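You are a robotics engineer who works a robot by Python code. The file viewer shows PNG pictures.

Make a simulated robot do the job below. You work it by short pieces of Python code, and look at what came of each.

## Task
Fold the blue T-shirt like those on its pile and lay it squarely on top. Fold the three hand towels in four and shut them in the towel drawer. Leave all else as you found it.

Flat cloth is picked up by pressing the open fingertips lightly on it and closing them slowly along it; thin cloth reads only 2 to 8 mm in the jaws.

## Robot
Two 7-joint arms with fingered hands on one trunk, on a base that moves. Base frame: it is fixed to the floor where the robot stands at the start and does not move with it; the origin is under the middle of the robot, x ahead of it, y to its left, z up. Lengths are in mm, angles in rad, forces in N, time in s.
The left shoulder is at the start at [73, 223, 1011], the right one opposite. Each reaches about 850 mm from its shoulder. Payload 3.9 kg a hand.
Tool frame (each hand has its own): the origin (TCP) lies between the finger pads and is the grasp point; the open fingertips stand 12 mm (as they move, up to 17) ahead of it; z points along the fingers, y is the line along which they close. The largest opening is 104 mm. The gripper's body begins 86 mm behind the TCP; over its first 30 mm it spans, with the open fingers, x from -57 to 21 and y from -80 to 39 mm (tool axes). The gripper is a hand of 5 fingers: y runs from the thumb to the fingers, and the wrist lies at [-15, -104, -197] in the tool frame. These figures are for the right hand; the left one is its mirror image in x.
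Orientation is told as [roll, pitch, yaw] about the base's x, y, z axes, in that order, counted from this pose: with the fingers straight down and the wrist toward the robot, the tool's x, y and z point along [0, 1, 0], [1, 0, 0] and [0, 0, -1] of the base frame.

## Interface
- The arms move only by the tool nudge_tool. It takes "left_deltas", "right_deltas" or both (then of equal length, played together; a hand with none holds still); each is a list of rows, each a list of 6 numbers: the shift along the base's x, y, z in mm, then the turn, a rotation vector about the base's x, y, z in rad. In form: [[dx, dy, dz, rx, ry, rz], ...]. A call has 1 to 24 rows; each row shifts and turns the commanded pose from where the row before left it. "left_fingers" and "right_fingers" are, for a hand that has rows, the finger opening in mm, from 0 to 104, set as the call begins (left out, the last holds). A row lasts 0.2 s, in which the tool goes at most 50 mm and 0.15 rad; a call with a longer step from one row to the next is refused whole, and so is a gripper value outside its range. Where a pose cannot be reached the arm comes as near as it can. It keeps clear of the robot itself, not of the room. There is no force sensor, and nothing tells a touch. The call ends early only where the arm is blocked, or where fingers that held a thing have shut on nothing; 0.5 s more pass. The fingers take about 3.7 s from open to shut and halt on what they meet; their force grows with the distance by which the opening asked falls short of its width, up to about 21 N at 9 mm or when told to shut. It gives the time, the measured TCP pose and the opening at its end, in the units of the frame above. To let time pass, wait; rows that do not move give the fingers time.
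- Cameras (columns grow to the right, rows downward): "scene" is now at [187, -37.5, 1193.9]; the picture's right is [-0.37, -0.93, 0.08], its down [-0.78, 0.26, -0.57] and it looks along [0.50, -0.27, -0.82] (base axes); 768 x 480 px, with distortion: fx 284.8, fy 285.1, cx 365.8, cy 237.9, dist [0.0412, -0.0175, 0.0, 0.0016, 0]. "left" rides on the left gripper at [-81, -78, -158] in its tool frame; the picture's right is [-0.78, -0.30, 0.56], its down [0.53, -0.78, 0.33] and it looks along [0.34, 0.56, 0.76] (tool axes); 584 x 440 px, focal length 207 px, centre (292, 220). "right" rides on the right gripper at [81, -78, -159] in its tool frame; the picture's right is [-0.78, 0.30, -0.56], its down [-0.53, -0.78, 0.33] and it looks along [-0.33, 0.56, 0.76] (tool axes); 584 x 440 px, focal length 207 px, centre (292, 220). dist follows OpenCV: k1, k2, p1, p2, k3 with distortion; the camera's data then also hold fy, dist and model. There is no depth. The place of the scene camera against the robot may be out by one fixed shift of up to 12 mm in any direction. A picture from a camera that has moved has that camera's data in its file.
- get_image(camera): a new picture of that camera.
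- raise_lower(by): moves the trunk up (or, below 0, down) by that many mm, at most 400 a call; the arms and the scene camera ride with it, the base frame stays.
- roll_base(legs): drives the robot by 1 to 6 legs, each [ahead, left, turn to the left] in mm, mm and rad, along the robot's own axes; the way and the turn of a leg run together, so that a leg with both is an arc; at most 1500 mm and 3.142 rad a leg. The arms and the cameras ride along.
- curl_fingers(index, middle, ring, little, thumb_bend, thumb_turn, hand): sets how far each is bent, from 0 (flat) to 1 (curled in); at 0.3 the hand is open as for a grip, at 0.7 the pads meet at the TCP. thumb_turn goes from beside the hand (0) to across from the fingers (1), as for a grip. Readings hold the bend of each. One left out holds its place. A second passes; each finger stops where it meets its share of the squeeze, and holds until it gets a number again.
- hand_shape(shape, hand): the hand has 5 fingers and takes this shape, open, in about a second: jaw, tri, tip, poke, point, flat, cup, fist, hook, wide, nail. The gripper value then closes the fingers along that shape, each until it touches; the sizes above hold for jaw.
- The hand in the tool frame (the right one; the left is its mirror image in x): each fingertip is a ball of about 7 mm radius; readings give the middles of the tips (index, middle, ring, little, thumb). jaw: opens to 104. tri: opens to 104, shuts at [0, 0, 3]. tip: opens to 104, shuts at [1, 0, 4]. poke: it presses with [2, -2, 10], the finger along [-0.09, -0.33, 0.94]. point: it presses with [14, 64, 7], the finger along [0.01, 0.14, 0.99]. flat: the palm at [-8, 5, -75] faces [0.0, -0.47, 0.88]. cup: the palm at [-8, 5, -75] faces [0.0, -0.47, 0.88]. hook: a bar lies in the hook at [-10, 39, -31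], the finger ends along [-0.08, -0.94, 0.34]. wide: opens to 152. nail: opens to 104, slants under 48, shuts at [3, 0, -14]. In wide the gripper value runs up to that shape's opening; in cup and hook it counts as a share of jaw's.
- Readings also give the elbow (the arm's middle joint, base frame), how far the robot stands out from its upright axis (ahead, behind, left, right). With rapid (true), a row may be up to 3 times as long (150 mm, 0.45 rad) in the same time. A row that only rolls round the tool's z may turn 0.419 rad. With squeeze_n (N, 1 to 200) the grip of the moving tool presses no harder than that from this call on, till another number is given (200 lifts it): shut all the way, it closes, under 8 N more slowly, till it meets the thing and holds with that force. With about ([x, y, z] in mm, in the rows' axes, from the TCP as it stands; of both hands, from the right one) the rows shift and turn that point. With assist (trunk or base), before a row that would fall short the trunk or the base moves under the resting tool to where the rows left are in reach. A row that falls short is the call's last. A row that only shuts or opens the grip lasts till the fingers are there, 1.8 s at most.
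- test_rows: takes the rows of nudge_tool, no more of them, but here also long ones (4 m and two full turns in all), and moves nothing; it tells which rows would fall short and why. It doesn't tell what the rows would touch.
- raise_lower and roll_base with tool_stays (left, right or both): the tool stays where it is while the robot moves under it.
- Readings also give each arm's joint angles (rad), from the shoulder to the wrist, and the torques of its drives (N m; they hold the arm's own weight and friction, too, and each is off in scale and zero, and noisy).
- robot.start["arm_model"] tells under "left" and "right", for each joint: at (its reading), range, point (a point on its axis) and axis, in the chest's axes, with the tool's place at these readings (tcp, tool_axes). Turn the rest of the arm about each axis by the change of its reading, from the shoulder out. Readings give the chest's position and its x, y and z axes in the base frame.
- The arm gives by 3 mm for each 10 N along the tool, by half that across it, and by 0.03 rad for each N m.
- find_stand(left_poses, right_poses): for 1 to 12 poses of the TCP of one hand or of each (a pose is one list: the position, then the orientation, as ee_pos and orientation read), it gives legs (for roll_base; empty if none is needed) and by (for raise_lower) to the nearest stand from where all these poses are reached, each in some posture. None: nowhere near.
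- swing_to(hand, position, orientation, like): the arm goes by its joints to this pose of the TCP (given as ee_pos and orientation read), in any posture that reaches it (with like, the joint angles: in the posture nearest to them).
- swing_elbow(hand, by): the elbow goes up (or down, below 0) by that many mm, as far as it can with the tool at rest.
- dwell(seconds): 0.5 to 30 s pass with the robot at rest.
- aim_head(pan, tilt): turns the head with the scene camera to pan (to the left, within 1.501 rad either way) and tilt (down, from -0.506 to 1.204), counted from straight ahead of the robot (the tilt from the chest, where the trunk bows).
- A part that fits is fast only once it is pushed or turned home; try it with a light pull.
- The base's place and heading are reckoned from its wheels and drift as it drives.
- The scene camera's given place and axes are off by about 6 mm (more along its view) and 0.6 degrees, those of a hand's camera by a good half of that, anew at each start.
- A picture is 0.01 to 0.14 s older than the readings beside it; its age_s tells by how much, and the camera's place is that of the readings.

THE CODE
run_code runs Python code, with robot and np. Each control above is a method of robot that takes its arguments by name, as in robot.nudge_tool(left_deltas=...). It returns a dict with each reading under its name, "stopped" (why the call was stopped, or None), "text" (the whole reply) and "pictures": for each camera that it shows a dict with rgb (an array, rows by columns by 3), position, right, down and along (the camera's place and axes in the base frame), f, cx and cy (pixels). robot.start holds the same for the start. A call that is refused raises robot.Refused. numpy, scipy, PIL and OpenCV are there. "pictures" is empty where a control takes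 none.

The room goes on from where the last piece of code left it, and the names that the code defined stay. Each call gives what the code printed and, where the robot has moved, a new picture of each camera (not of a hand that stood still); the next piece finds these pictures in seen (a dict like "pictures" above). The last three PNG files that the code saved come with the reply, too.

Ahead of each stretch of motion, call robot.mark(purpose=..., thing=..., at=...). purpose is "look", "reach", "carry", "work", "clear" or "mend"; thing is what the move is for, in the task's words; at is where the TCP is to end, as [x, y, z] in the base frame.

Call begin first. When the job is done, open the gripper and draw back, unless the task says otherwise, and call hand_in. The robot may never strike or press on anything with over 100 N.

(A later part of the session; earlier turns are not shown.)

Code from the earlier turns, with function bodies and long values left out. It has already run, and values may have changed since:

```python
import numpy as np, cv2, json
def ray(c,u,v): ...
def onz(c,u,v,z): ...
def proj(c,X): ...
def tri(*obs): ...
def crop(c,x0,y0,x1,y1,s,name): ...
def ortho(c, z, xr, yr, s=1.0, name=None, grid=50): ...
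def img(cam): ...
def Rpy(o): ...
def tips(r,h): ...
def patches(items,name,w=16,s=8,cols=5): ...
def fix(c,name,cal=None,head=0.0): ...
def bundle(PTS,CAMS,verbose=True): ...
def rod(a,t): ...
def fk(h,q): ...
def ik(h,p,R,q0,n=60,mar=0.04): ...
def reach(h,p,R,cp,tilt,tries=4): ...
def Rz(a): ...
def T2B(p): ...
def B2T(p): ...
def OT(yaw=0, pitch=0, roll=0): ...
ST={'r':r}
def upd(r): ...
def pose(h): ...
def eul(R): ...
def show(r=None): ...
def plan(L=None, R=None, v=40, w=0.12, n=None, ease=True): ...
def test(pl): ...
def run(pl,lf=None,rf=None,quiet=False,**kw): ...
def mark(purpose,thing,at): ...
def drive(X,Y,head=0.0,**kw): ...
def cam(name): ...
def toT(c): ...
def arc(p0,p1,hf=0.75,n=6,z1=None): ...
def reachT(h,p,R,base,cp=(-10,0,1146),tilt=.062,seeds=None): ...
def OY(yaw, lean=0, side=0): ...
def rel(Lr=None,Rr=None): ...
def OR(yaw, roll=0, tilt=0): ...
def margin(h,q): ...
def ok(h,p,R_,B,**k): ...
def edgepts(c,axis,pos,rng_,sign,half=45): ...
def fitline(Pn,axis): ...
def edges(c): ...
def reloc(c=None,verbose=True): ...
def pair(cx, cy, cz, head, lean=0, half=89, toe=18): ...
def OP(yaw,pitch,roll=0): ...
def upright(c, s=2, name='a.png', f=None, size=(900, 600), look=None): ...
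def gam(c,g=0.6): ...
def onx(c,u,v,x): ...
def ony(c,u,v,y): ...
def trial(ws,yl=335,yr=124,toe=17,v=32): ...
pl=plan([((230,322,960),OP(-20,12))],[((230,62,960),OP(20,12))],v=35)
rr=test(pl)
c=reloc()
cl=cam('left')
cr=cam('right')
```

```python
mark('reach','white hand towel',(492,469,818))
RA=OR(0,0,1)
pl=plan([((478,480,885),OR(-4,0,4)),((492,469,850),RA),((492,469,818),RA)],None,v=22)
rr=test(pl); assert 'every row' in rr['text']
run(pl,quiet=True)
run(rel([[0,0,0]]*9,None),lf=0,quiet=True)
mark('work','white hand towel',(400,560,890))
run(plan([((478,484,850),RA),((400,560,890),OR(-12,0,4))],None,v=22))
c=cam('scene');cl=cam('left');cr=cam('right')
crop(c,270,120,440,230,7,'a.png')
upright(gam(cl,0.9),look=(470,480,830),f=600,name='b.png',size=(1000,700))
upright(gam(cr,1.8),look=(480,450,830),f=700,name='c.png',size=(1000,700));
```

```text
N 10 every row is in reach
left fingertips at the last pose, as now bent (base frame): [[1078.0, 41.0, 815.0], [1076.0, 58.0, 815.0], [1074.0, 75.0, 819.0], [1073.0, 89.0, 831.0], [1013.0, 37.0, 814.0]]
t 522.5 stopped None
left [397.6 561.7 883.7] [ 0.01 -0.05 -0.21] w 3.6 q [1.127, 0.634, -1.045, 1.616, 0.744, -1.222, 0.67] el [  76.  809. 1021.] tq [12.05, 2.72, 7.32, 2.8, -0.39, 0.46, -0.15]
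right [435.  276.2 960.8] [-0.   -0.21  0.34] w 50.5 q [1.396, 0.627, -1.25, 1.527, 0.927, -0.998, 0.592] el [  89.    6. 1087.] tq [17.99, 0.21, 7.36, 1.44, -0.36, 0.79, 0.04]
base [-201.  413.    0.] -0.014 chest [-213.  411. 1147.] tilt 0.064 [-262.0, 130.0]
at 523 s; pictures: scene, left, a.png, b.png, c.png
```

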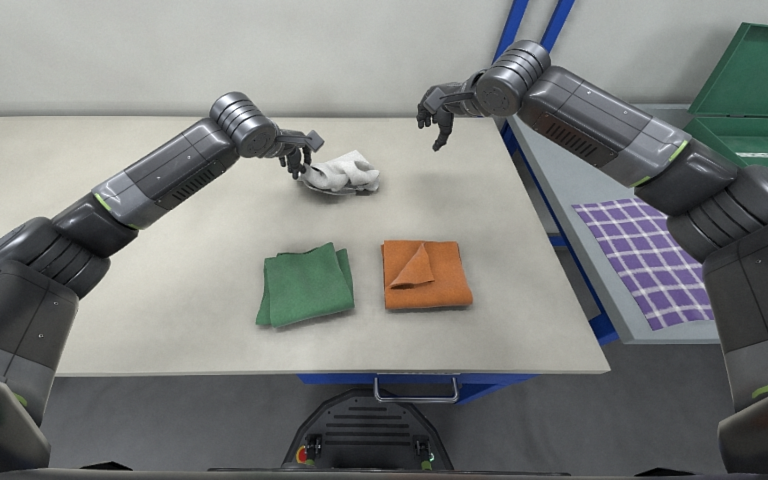

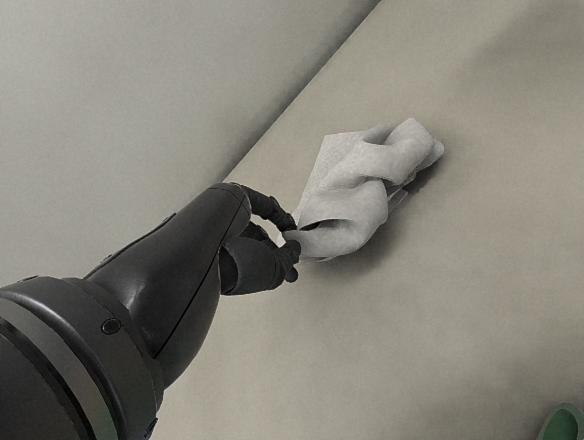

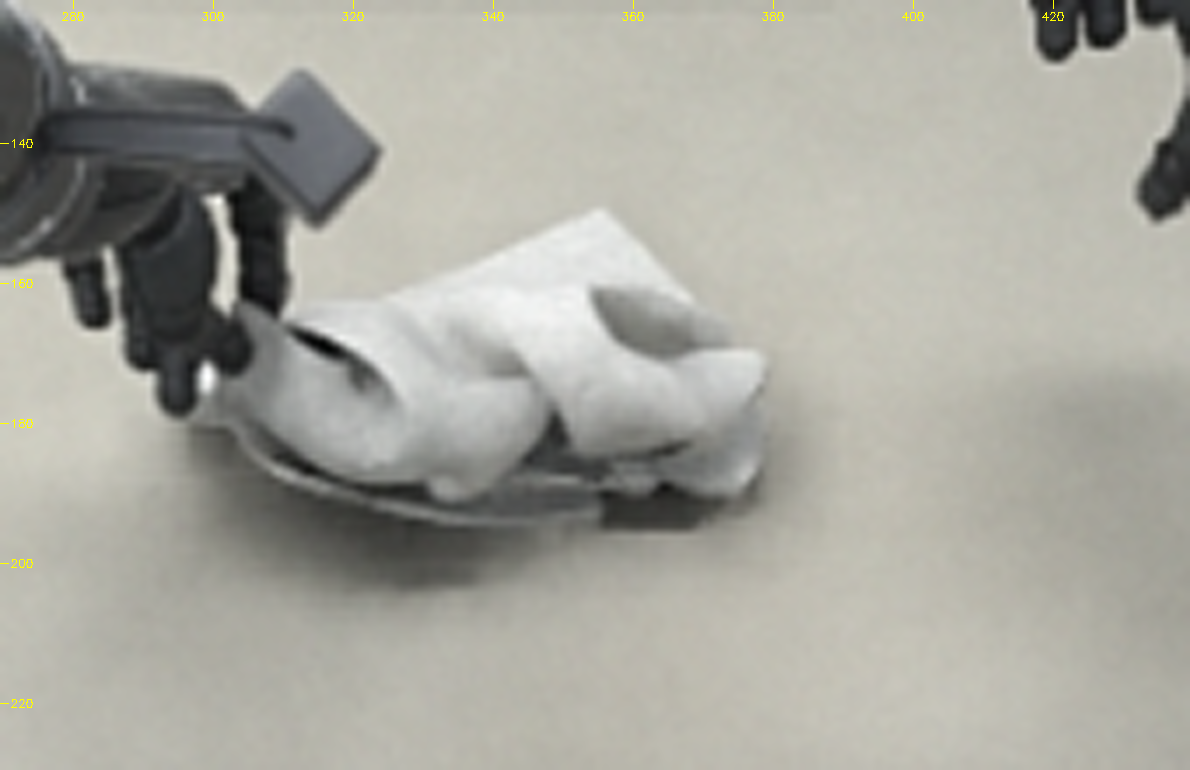

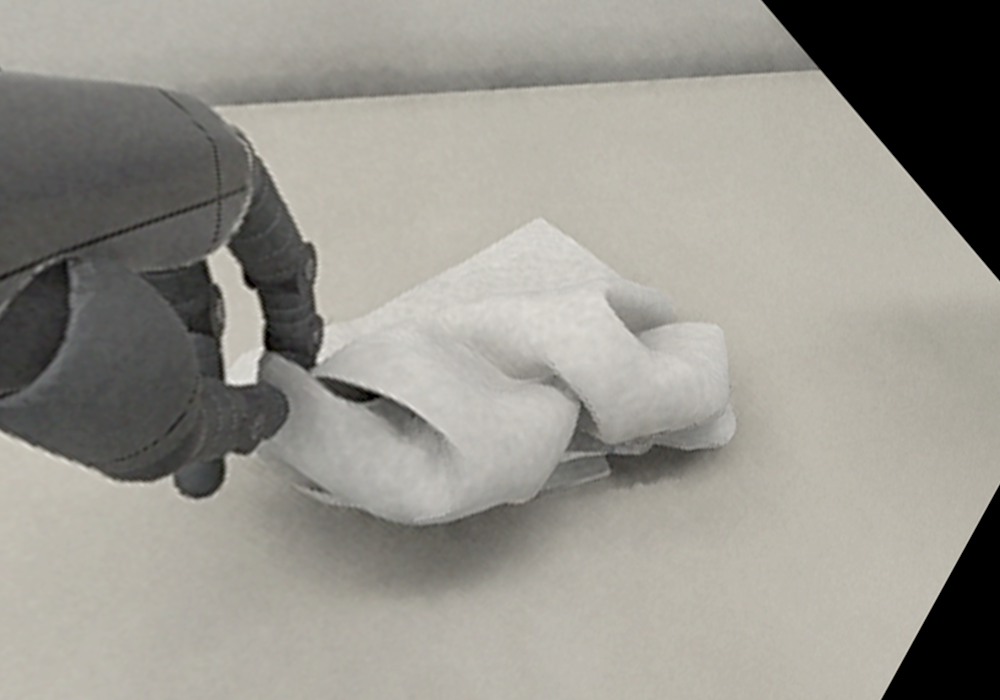

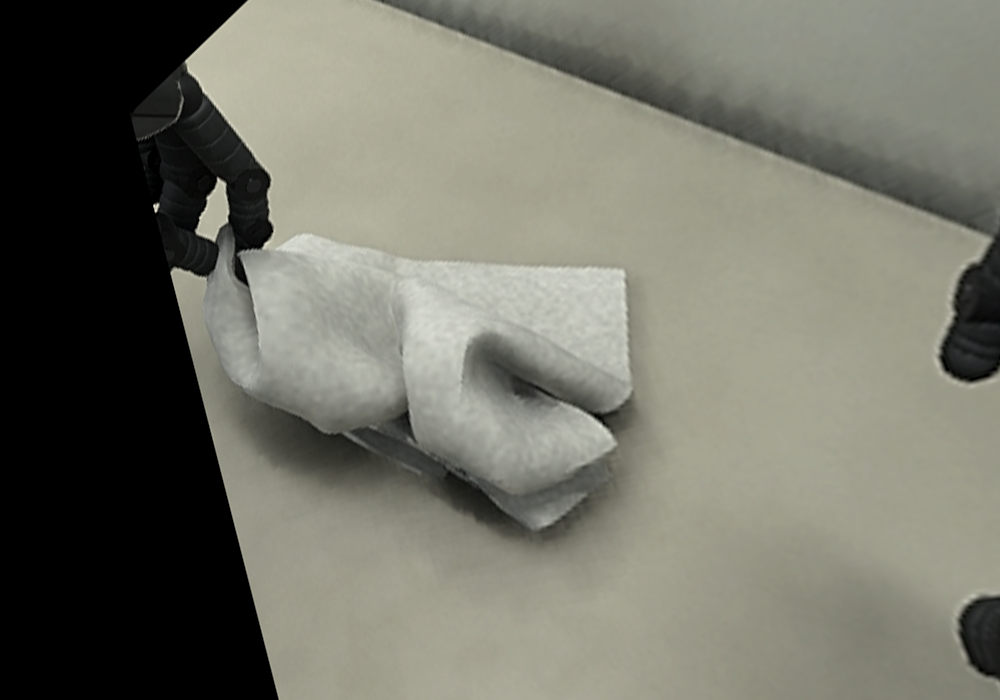

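```python
mark('reach','white hand towel',(470,440,890))
pl=plan([((312,600,880),OR(-20,0,4))],[((455,420,905),OP(15,6))],v=20)
rr=test(pl); assert 'every row' in rr['text']
run(pl)
c=cam('scene');cl=cam('left');cr=cam('right')
ortho(gam(cr,1.6),804,(300,600),(350,680),3,'a.png')
ortho(gam(cl,1.0),804,(300,600),(350,680),3,'b.png');
```

```text
N 9 every row is in reach
left fingertips at the last pose, as now bent (base frame): [[874.0, 134.0, 878.0], [843.0, 156.0, 880.0], [863.0, 171.0, 881.0], [867.0, 184.0, 893.0], [860.0, 141.0, 885.0]]
right fingertips at the last pose, as now bent (base frame): [[1043.0, 6.0, 904.0], [1050.0, -9.0, 905.0], [1057.0, -24.0, 908.0], [1064.0, -38.0, 921.0], [986.0, -25.0, 899.0]]
t 525.7 stopped None
left [312.2 601.  879.9] [-0.01 -0.07 -0.35] w 3.6 q [1.007, 0.925, -1.021, 1.957, 0.852, -1.129, 0.627] el [   9.  882. 1031.] tq [9.34, 4.35, 7.64, 2.36, -0.43, 0.53, -0.1]
right [454.7 419.6 904.6] [-0.   -0.11  0.26] w 50.5 q [1.389, 0.178, -1.325, 1.157, 0.77, -1.073, 0.766] el [ 137.  144. 1072.] tq [19.26, -0.72, 6.68, 2.59, -0.45, 0.7, -0.05]
base [-201.  413.    0.] -0.014 chest [-213.  412. 1147.] tilt 0.063 [-262.0, 130.0]
at 526 s; pictures: scene, right, left, a.png, b.png
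```

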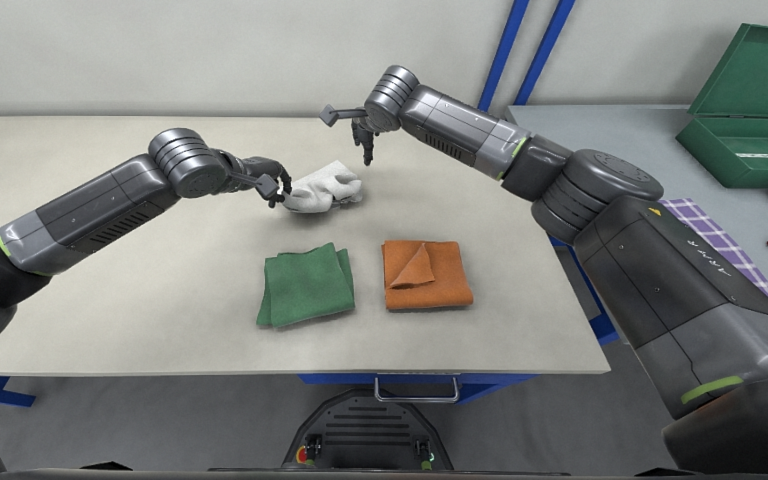

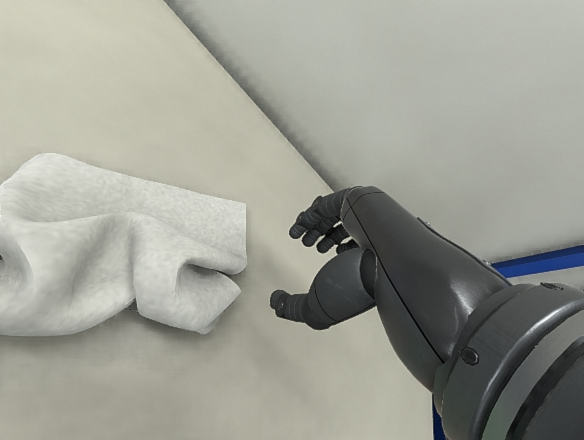

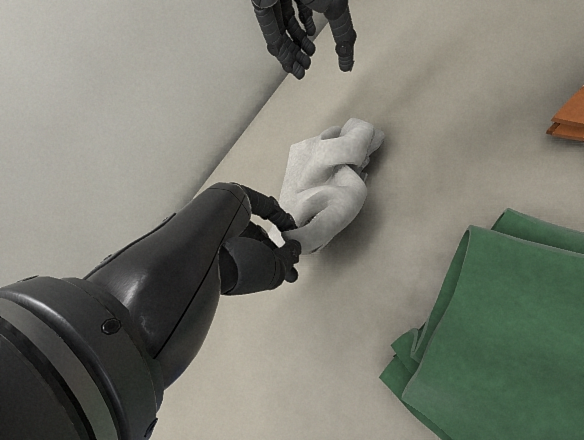

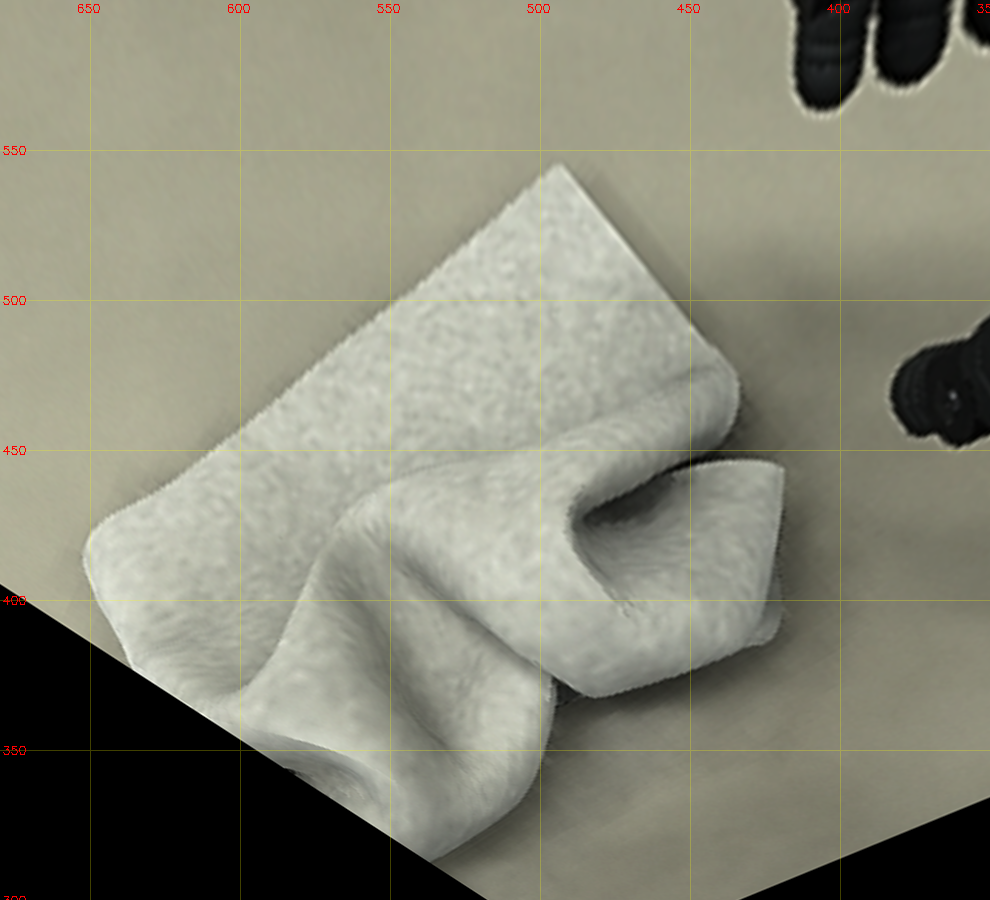

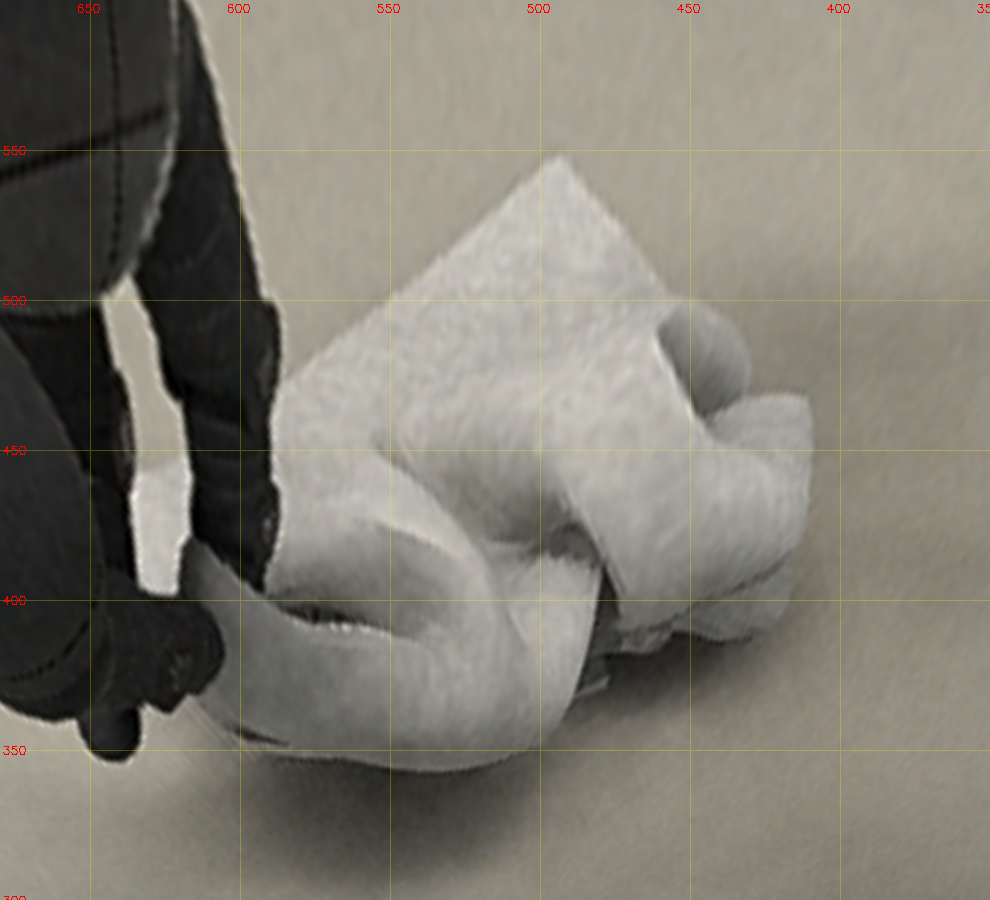

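```python
B=(-201,413,0)
print([(y,r,ok('right',(513,494,812),OR(y,r,2),B)) for y in (0,20,40,60,90) for r in (0,-15,-30)])
for B in ((-201,413,0),(-330,800,0)):
  print([(x,z,p,ok('right',(B[0]+x,B[1]-80,z),OP(15,p),B)) for x in (520,600) for z in (1200,1280) for p in (10,45,70)])
```

```text
[(0, 0, '  -  '), (0, -15, '  -  '), (0, -30, '  -  '), (20, 0, '  -  '), (20, -15, '  -  '), (20, -30, '  -  '), (40, 0, '  -  '), (40, -15, '  -  '), (40, -30, '  -  '), (60, 0, '  -  '), (60, -15, '  -  '), (60, -30, '0.12 '), (90, 0, '  -  '), (90, -15, '  -  '), (90, -30, '  -  ')]
[(520, 1200, 10, '0.35 '), (520, 1200, 45, '0.31 '), (520, 1200, 70, '0.20 '), (520, 1280, 10, '0.28 '), (520, 1280, 45, '0.46 '), (520, 1280, 70, '0.27 '), (600, 1200, 10, '0.50 '), (600, 1200, 45, '0.60 '), (600, 1200, 70, '0.49 '), (600, 1280, 10, '0.43 '), (600, 1280, 45, '0.73 '), (600, 1280, 70, '0.55 ')]
[(520, 1200, 10, '0.35 '), (520, 1200, 45, '0.31 '), (520, 1200, 70, '0.20 '), (520, 1280, 10, '0.28 '), (520, 1280, 45, '0.46 '), (520, 1280, 70, '0.27 '), (600, 1200, 10, '0.50 '), (600, 1200, 45, '0.60 '), (600, 1200, 70, '0.49 '), (600, 1280, 10, '0.43 '), (600, 1280, 45, '0.73 '), (600, 1280, 70, '0.55 ')]
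at 526 s; pictures: none, as the robot has not moved
```

```python
mark('clear','white hand towel',(300,640,950))
run(plan([((314,602,868),OR(-20,0,4))],None,n=6),lf=56,quiet=True)
run(plan([((312,612,905),OR(-20,0,4)),((300,640,960),OP(-20,12))],None,v=22),quiet=True)
mark('reach','white hand towel',(513,494,812))
drive(-190,700,0,tool_stays='right')
c=reloc();cl=cam('left');cr=cam('right')
ortho(gam(cr,1.6),804,(250,600),(350,720),2.7,'a.png')
ortho(c,804,(250,600),(350,720),2.7,'b.png');
```

```text
t 535.6 stopped None
left [308.7 935.5 960.1] [ 0.   -0.2  -0.34] w 55.2 q [1.051, 1.124, -0.913, 2.1, 0.958, -1.07, 0.613] el [ -26. 1211. 1069.] tq [7.71, 5.36, 7.93, 1.83, -0.45, 0.58, -0.12]
right [454.7 421.3 904.9] [-0.   -0.1   0.27] w 50.5 q [1.302, 0.822, -1.201, 1.365, 1.131, -0.913, 0.283] el [  61.  249. 1075.] tq [17.29, 2.37, 7.67, 2.03, -0.05, 0.77, 0.04]
base [-195.  702.    0.] 0.0 chest [-202.  700. 1147.] tilt 0.063 [-262.0, 130.0]
edges (array([-0.   ,  0.665]), 121, (np.float64(80.0), np.float64(1280.0))) None (array([0.004, 5.158]), 71, (np.float64(112.0), np.float64(532.0)))
shift [0.7 4.2 0. ] 0.0005
at 536 s; pictures: scene, left, a.png, b.png
```

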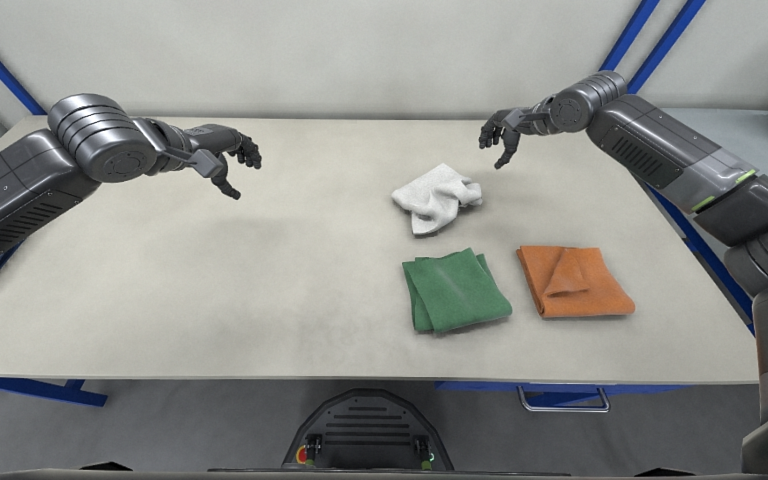

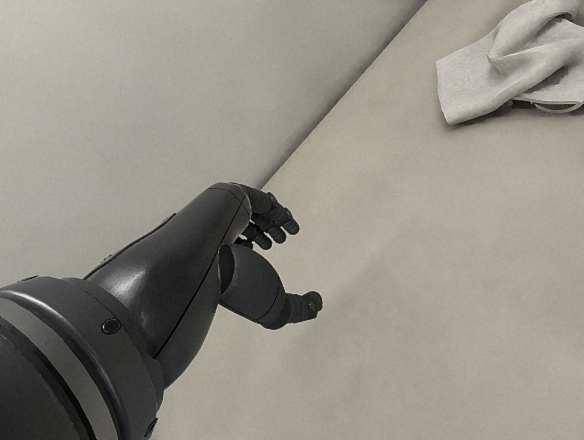

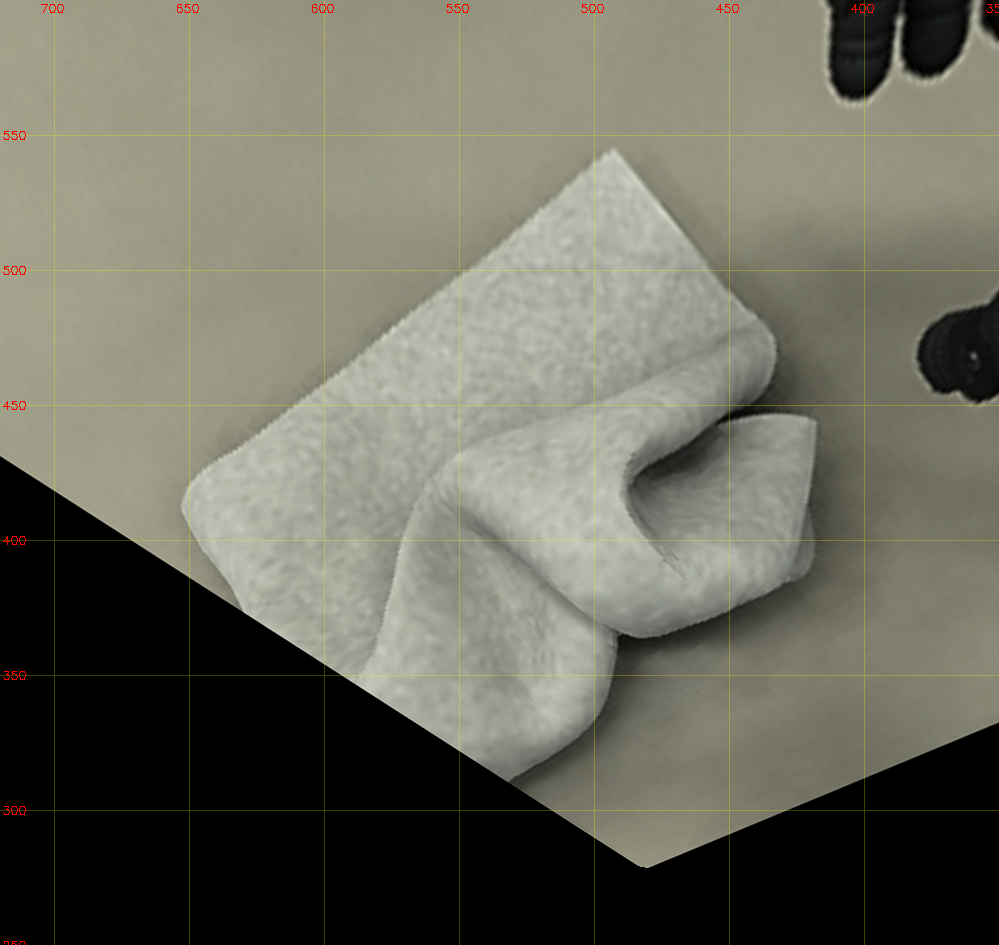

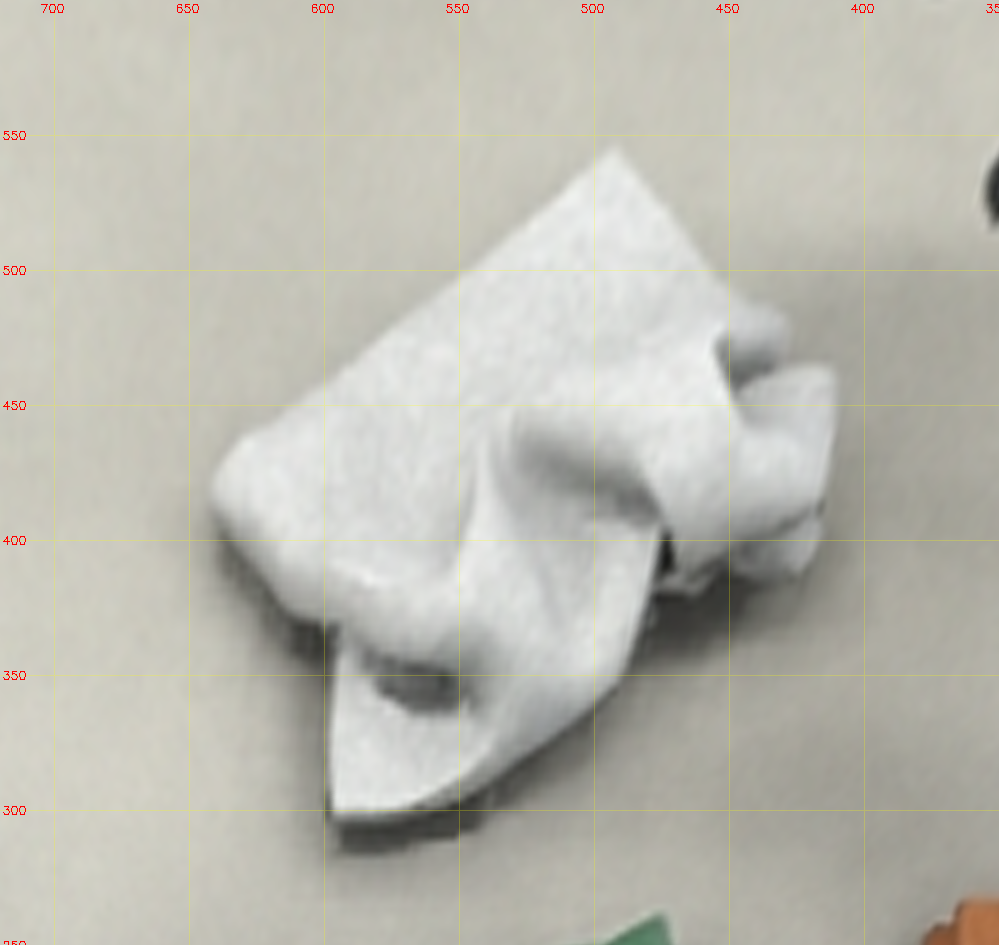

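```python
crop(gam(cl,0.8),425,0,584,135,7,'a.png'); crop(c,385,155,490,245,10,'b.png')
```

```text
at 536 s; pictures: a.png, b.png
```

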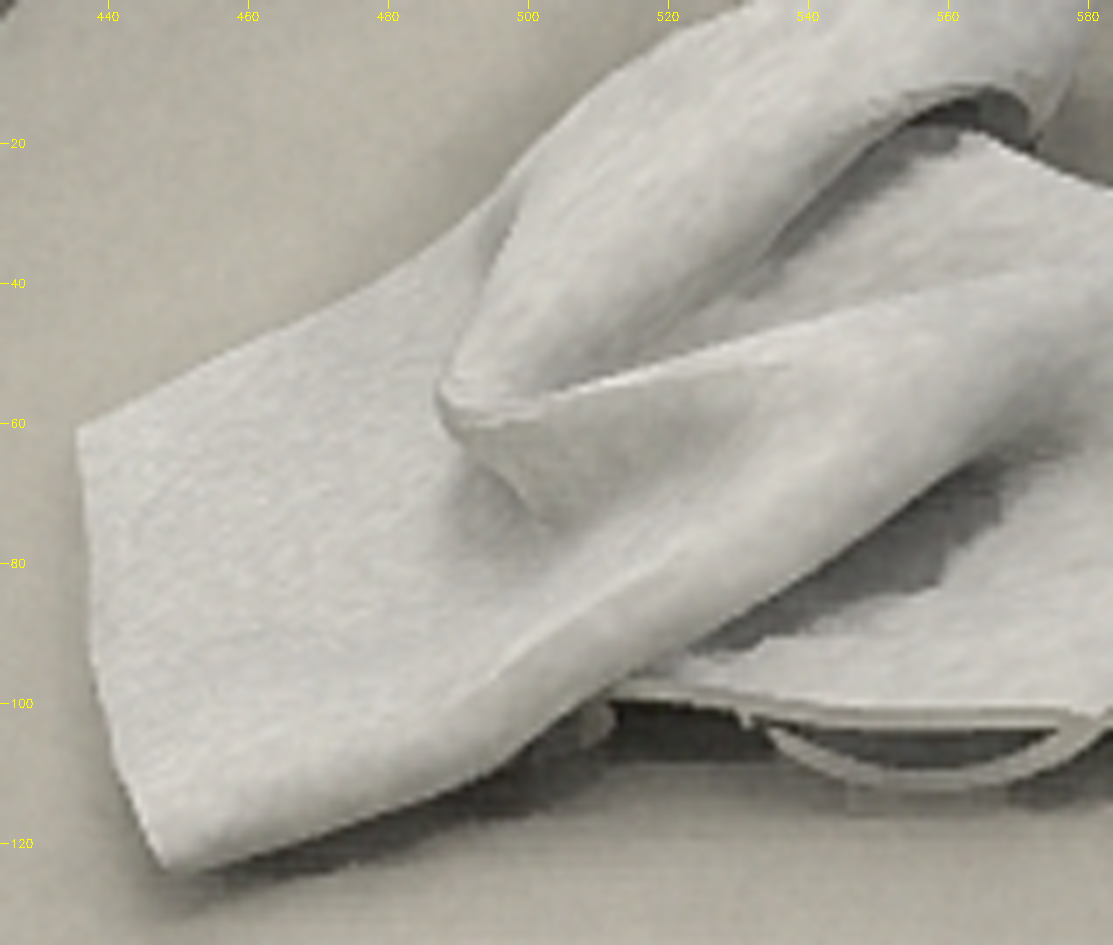

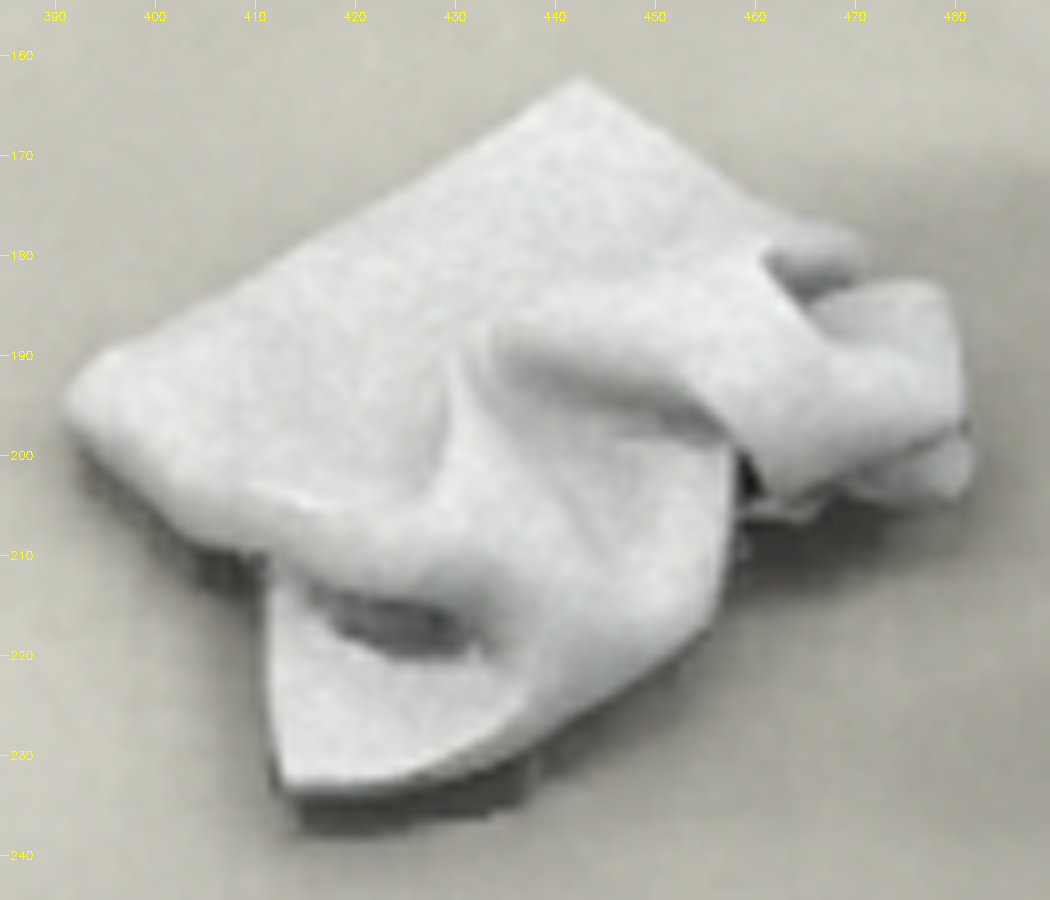

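```python
B=(-195,700,0)
print([(y,r,ok('right',(518,493,813),OR(y,r,3),B)) for y in (45,60,75) for r in (-10,-20,-30)])
RB=OR(62,-22,4)
mark('reach','white hand towel',(517,492,813))
pl=plan(None,[((500,478,865),OR(50,-18,4)),((517,492,835),RB),((517,492,812.5),RB)],v=20)
rr=test(pl)
if 'every row' in rr['text']:
    run(pl,rf=44,quiet=True)
    run(rel(None,[[0,0,0]]*9),rf=0,quiet=True)
    mark('work','white hand towel',(470,520,900))
    run(plan(None,[((510,496,845),RB),((470,520,900),OR(50,-15,8))],v=22))
    c=cam('scene');cl=cam('left');cr=cam('right')
    upright(gam(cr,1.8),look=(450,530,860),f=600,name='c.png',size=(1000,700));
```

```text
[(45, -10, '0.62 '), (45, -20, '0.85 '), (45, -30, '0.90 '), (60, -10, '0.09 '), (60, -20, '0.68 '), (60, -30, '0.91 '), (75, -10, '  -  '), (75, -20, '0.29 '), (75, -30, '0.71 ')]
N 10 every row is in reach
right fingertips at the last pose, as now bent (base frame): [[1073.0, 106.0, 809.0], [1087.0, 100.0, 816.0], [1100.0, 97.0, 825.0], [1110.0, 94.0, 842.0], [1058.0, 42.0, 808.0]]
t 543.9 stopped None
left [308.4 931.5 959.9] [ 0.   -0.2  -0.34] w 55.2 q [1.051, 1.124, -0.913, 2.101, 0.958, -1.07, 0.613] el [ -26. 1207. 1069.] tq [8.49, 4.78, 7.67, 1.65, -0.41, 0.6, -0.14]
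right [470.  519.6 897.4] [-0.26 -0.13  0.9 ] w 0.0 q [1.309, 0.644, -1.225, 1.278, 1.325, -0.815, -0.415] el [  96.  291. 1064.] tq [18.5, 1.59, 7.7, 1.91, 0.21, 0.76, 0.03]
base [-196.  697.    0.] -0.0 chest [-202.  697. 1147.] tilt 0.063 [-262.0, 130.0]
at 544 s; pictures: scene, right, c.png
```

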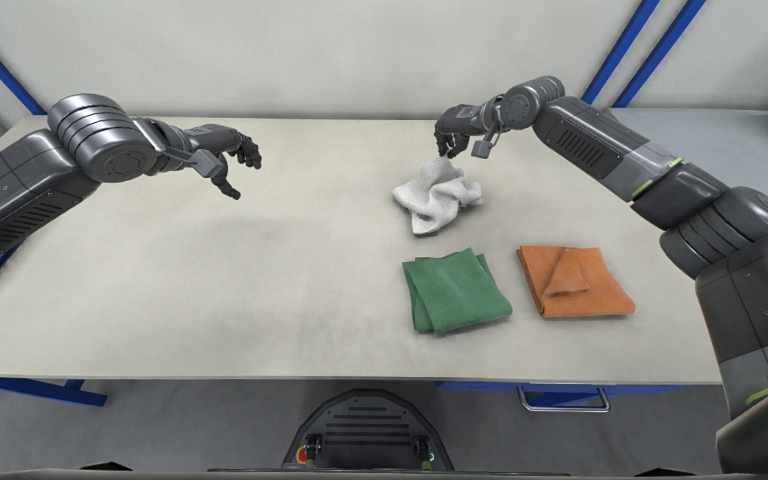

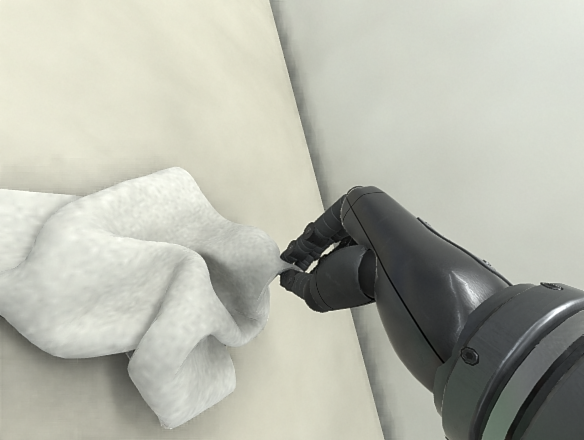

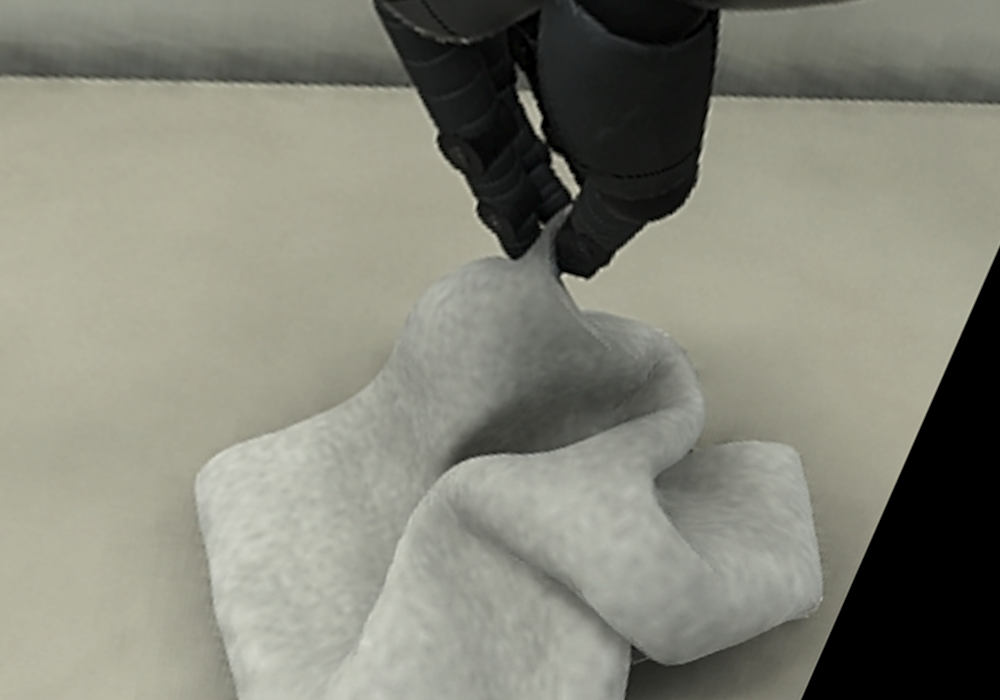

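```python
mark('work','white hand towel',(420,620,1285))
pl=plan(None,[((440,545,1020),OP(38,15)),((425,580,1170),OP(25,35)),((420,620,1285),OP(18,48))],v=34)
rr=test(pl); assert 'every row' in rr['text']
run(pl,quiet=True)
mark('carry','white hand towel',(216,823,1285))
drive(-400,900,0)
c=reloc();cl=cam('left');cr=cam('right')
crop(c,300,0,520,260,4,'a.png')
```

```text
N 14 every row is in reach
right fingertips at the last pose, as now bent (base frame): [[953.0, 193.0, 1284.0], [963.0, 177.0, 1285.0], [964.0, 161.0, 1285.0], [963.0, 143.0, 1295.0], [947.0, 181.0, 1273.0]]
t 550.1 stopped None
left [  99.4 1133.1  960.3] [ 0.   -0.21 -0.34] w 55.2 q [1.049, 1.126, -0.915, 2.1, 0.956, -1.068, 0.613] el [-235. 1408. 1070.] tq [7.76, 5.19, 7.3, 1.3, -0.5, 0.69, -0.26]
right [ 211.2  821.3 1285.5] [-0.   -0.84  0.31] w 0.0 q [1.689, 0.578, -1.0, 1.754, 0.641, -1.105, 0.853] el [ -91.  508. 1173.] tq [16.47, -0.44, 6.46, -0.28, -0.88, 0.91, -0.01]
base [-400.  898.    0.] -0.001 chest [-412.  898. 1147.] tilt 0.062 [-262.0, 129.0]
edges (array([-0.002, -1.483]), 153, (np.float64(110.0), np.float64(1630.0))) None (array([0.008, 4.476]), 96, (np.float64(148.0), np.float64(736.0)))
shift [-1.5  5.   0. ] 0.0021
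at 552 s; pictures: scene, right, left, a.png
```

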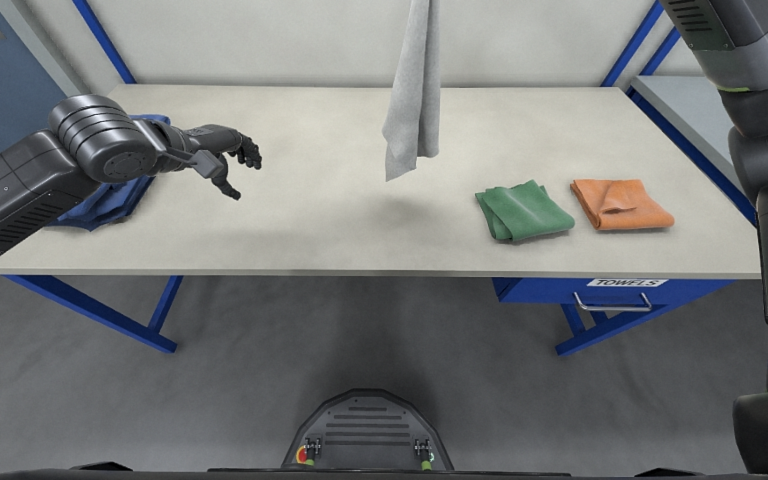

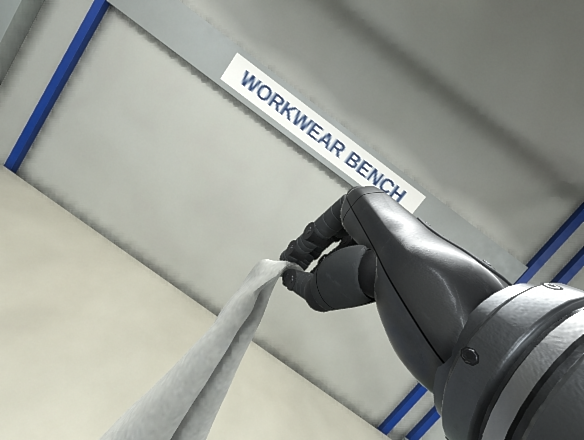

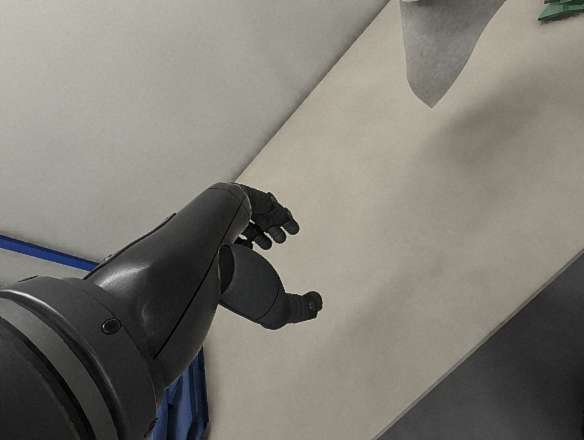

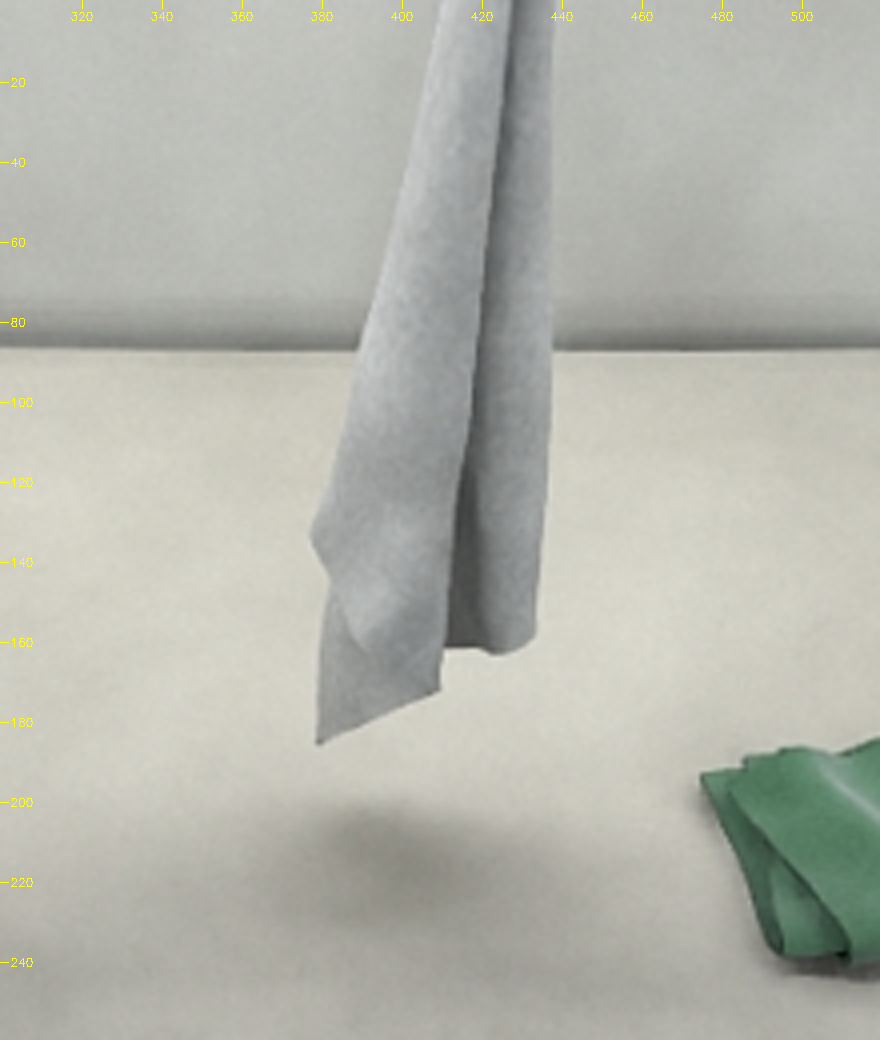

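```python
mark('reach','white hand towel',(150,1030,930))
for Rr in (OP(95,20),OP(90,35),OP(85,45)):
    pl=plan([((150,1040,935),OP(-65,62))],[((190,830,1280),Rr)],v=30,w=0.11)
    rr=test(pl)
    if 'every row' in rr['text']: break
else: raise SystemExit
run(pl,lf=60)
upd(robot.dwell(seconds=1.0))
c=cam('scene');cl=cam('left');cr=cam('right')
crop(c,300,0,520,260,4,'a.png')
upright(gam(cl,0.9),look=(190,830,940),f=700,name='b.png',size=(800,900));
```

```text
N 15 right hand would fall short: row 14 (row 14: the arm is stretched; short by 1.0 mm and 0.087 rad; no clear posture reaches the last pose from here; it does with the base 100.0 mm ahead and 0.0 to the left; it does with the tool turned by [0.436, -0.244, -0.122] rad about the base axes; with assist the robot looks for a place from which the rows are in reach)
left fingertips at the last pose, as now bent (base frame): [[625.0, 546.0, 964.0], [640.0, 556.0, 964.0], [651.0, 567.0, 966.0], [658.0, 583.0, 974.0], [611.0, 577.0, 902.0]]
right fingertips at the last pose, as now bent (base frame): [[683.0, 366.0, 1277.0], [700.0, 374.0, 1276.0], [716.0, 370.0, 1279.0], [733.0, 370.0, 1292.0], [696.0, 355.0, 1272.0]]
N 14 every row is in reach
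left fingertips at the last pose, as now bent (base frame): [[626.0, 545.0, 964.0], [640.0, 555.0, 964.0], [652.0, 567.0, 966.0], [658.0, 583.0, 973.0], [611.0, 577.0, 901.0]]
right fingertips at the last pose, as now bent (base frame): [[683.0, 367.0, 1278.0], [700.0, 373.0, 1278.0], [716.0, 367.0, 1280.0], [733.0, 363.0, 1291.0], [695.0, 356.0, 1270.0]]
t 557.7 stopped None
left [ 151.  1039.5  934.5] [-0.   -1.08 -1.13] w 59.4 q [0.529, 0.63, -0.377, 1.435, 2.396, -0.899, -1.538] el [-230. 1301.  914.] tq [8.18, 7.44, 5.56, 4.55, 1.17, -0.19, -0.17]
right [ 190.6  829.2 1279.1] [ 0.   -0.61  1.57] w 0.0 q [1.848, 0.218, -0.726, 0.489, 2.058, -1.632, -0.99] el [ -58.  610. 1230.] tq [20.21, -0.03, 3.55, 4.0, 1.17, 0.67, 0.01]
base [-397.  894.    0.] -0.003 chest [-407.  893. 1147.] tilt 0.063 [-262.0, 129.0]
at 559 s; pictures: scene, right, left, a.png, b.png
```

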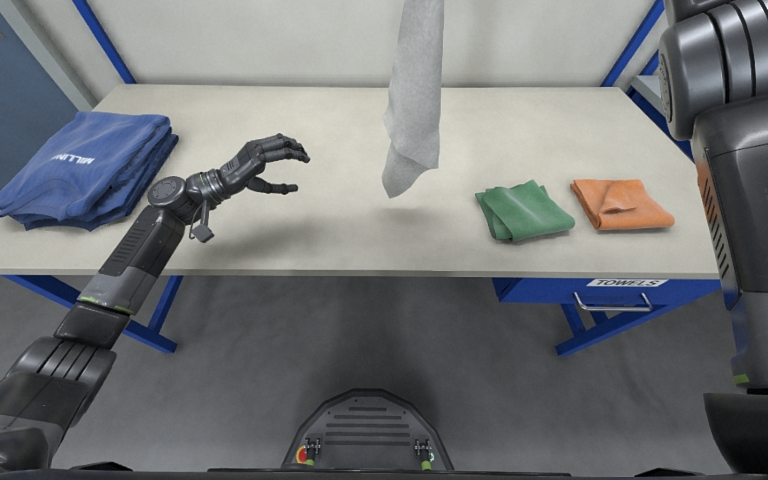

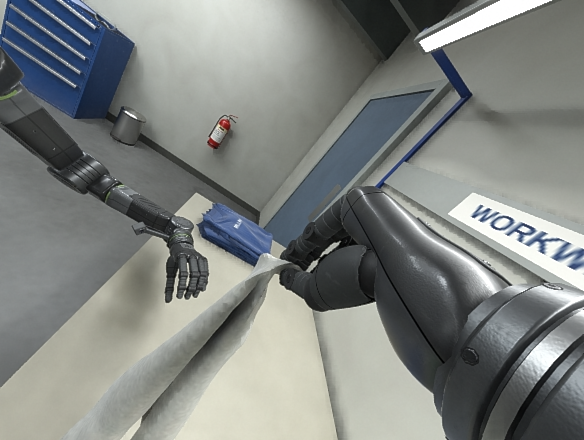

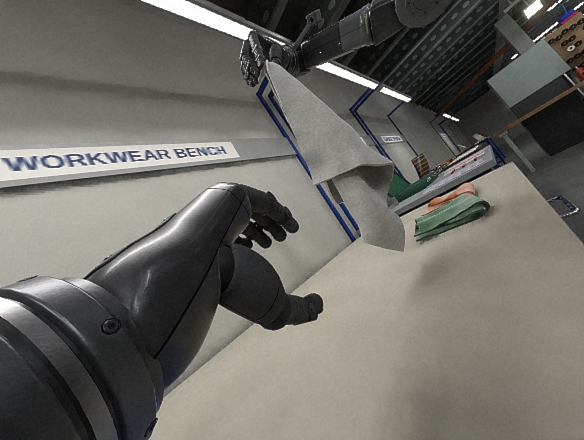

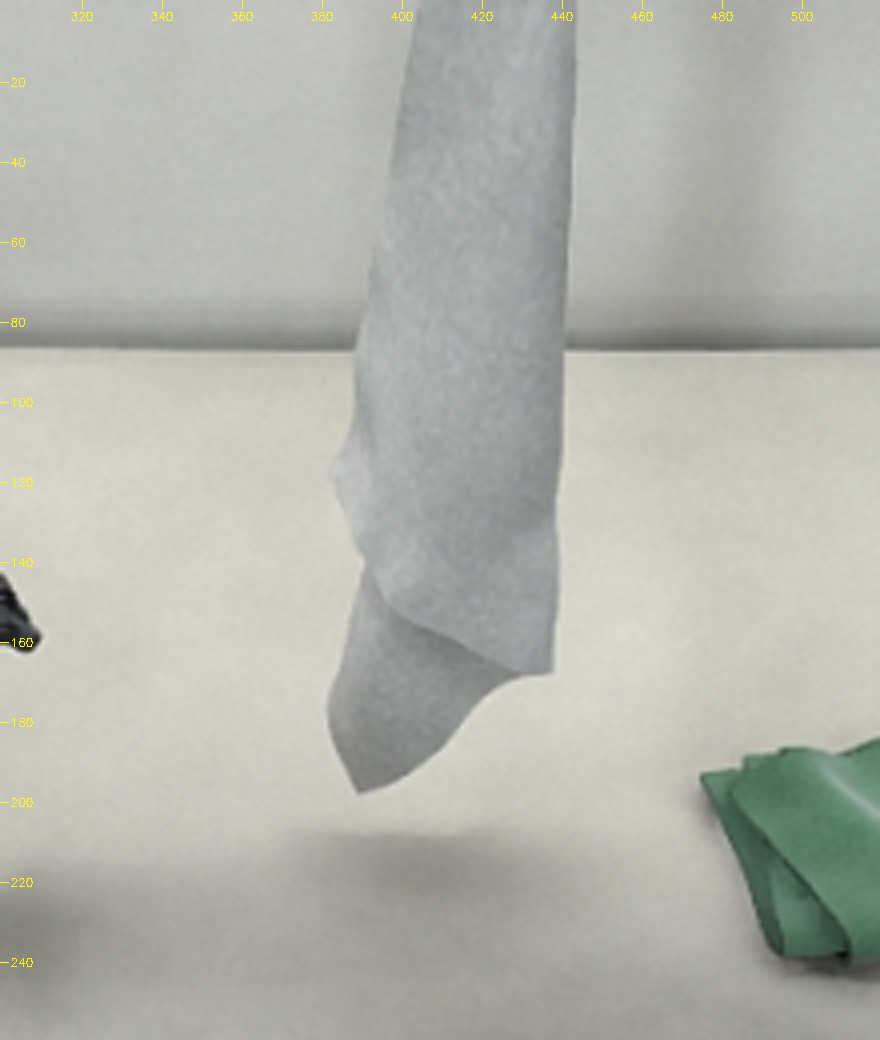

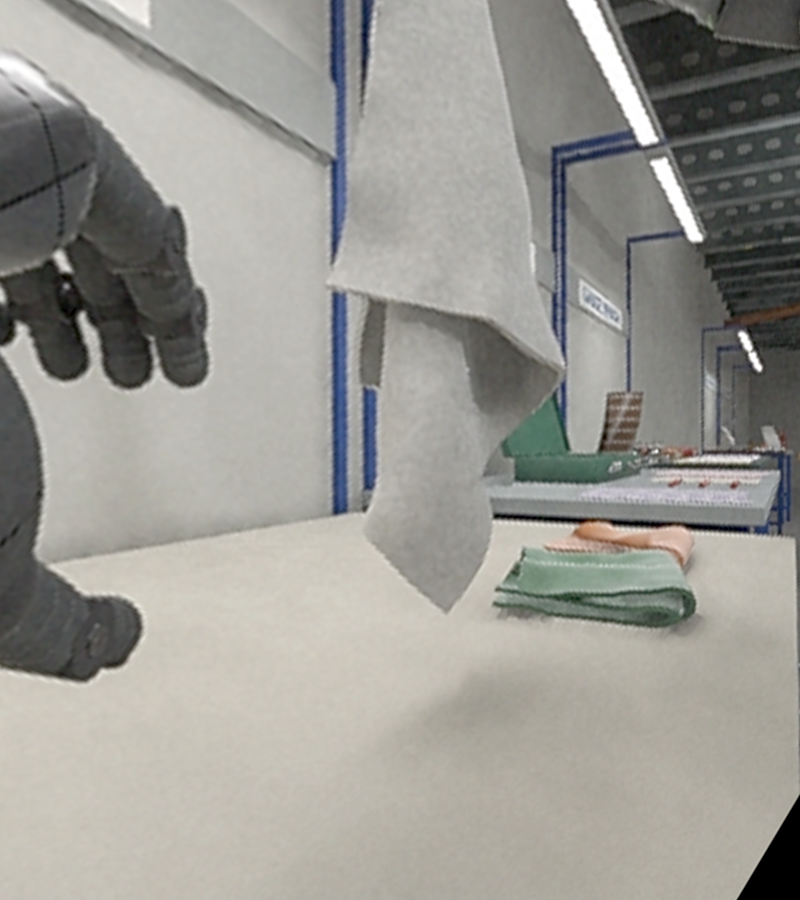

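```python
c2=cam('scene');cl2=cam('left')
crop(gam(cl2,0.9),295,130,415,260,7,'a.png'); crop(c2,365,80,455,205,7,'b.png')
print(np.abs(c2['rgb'].astype(int)-c['rgb']).max(2)[60:210,370:450].mean())
```

```text
1.9298333333333333
at 559 s; pictures: a.png, b.png
```

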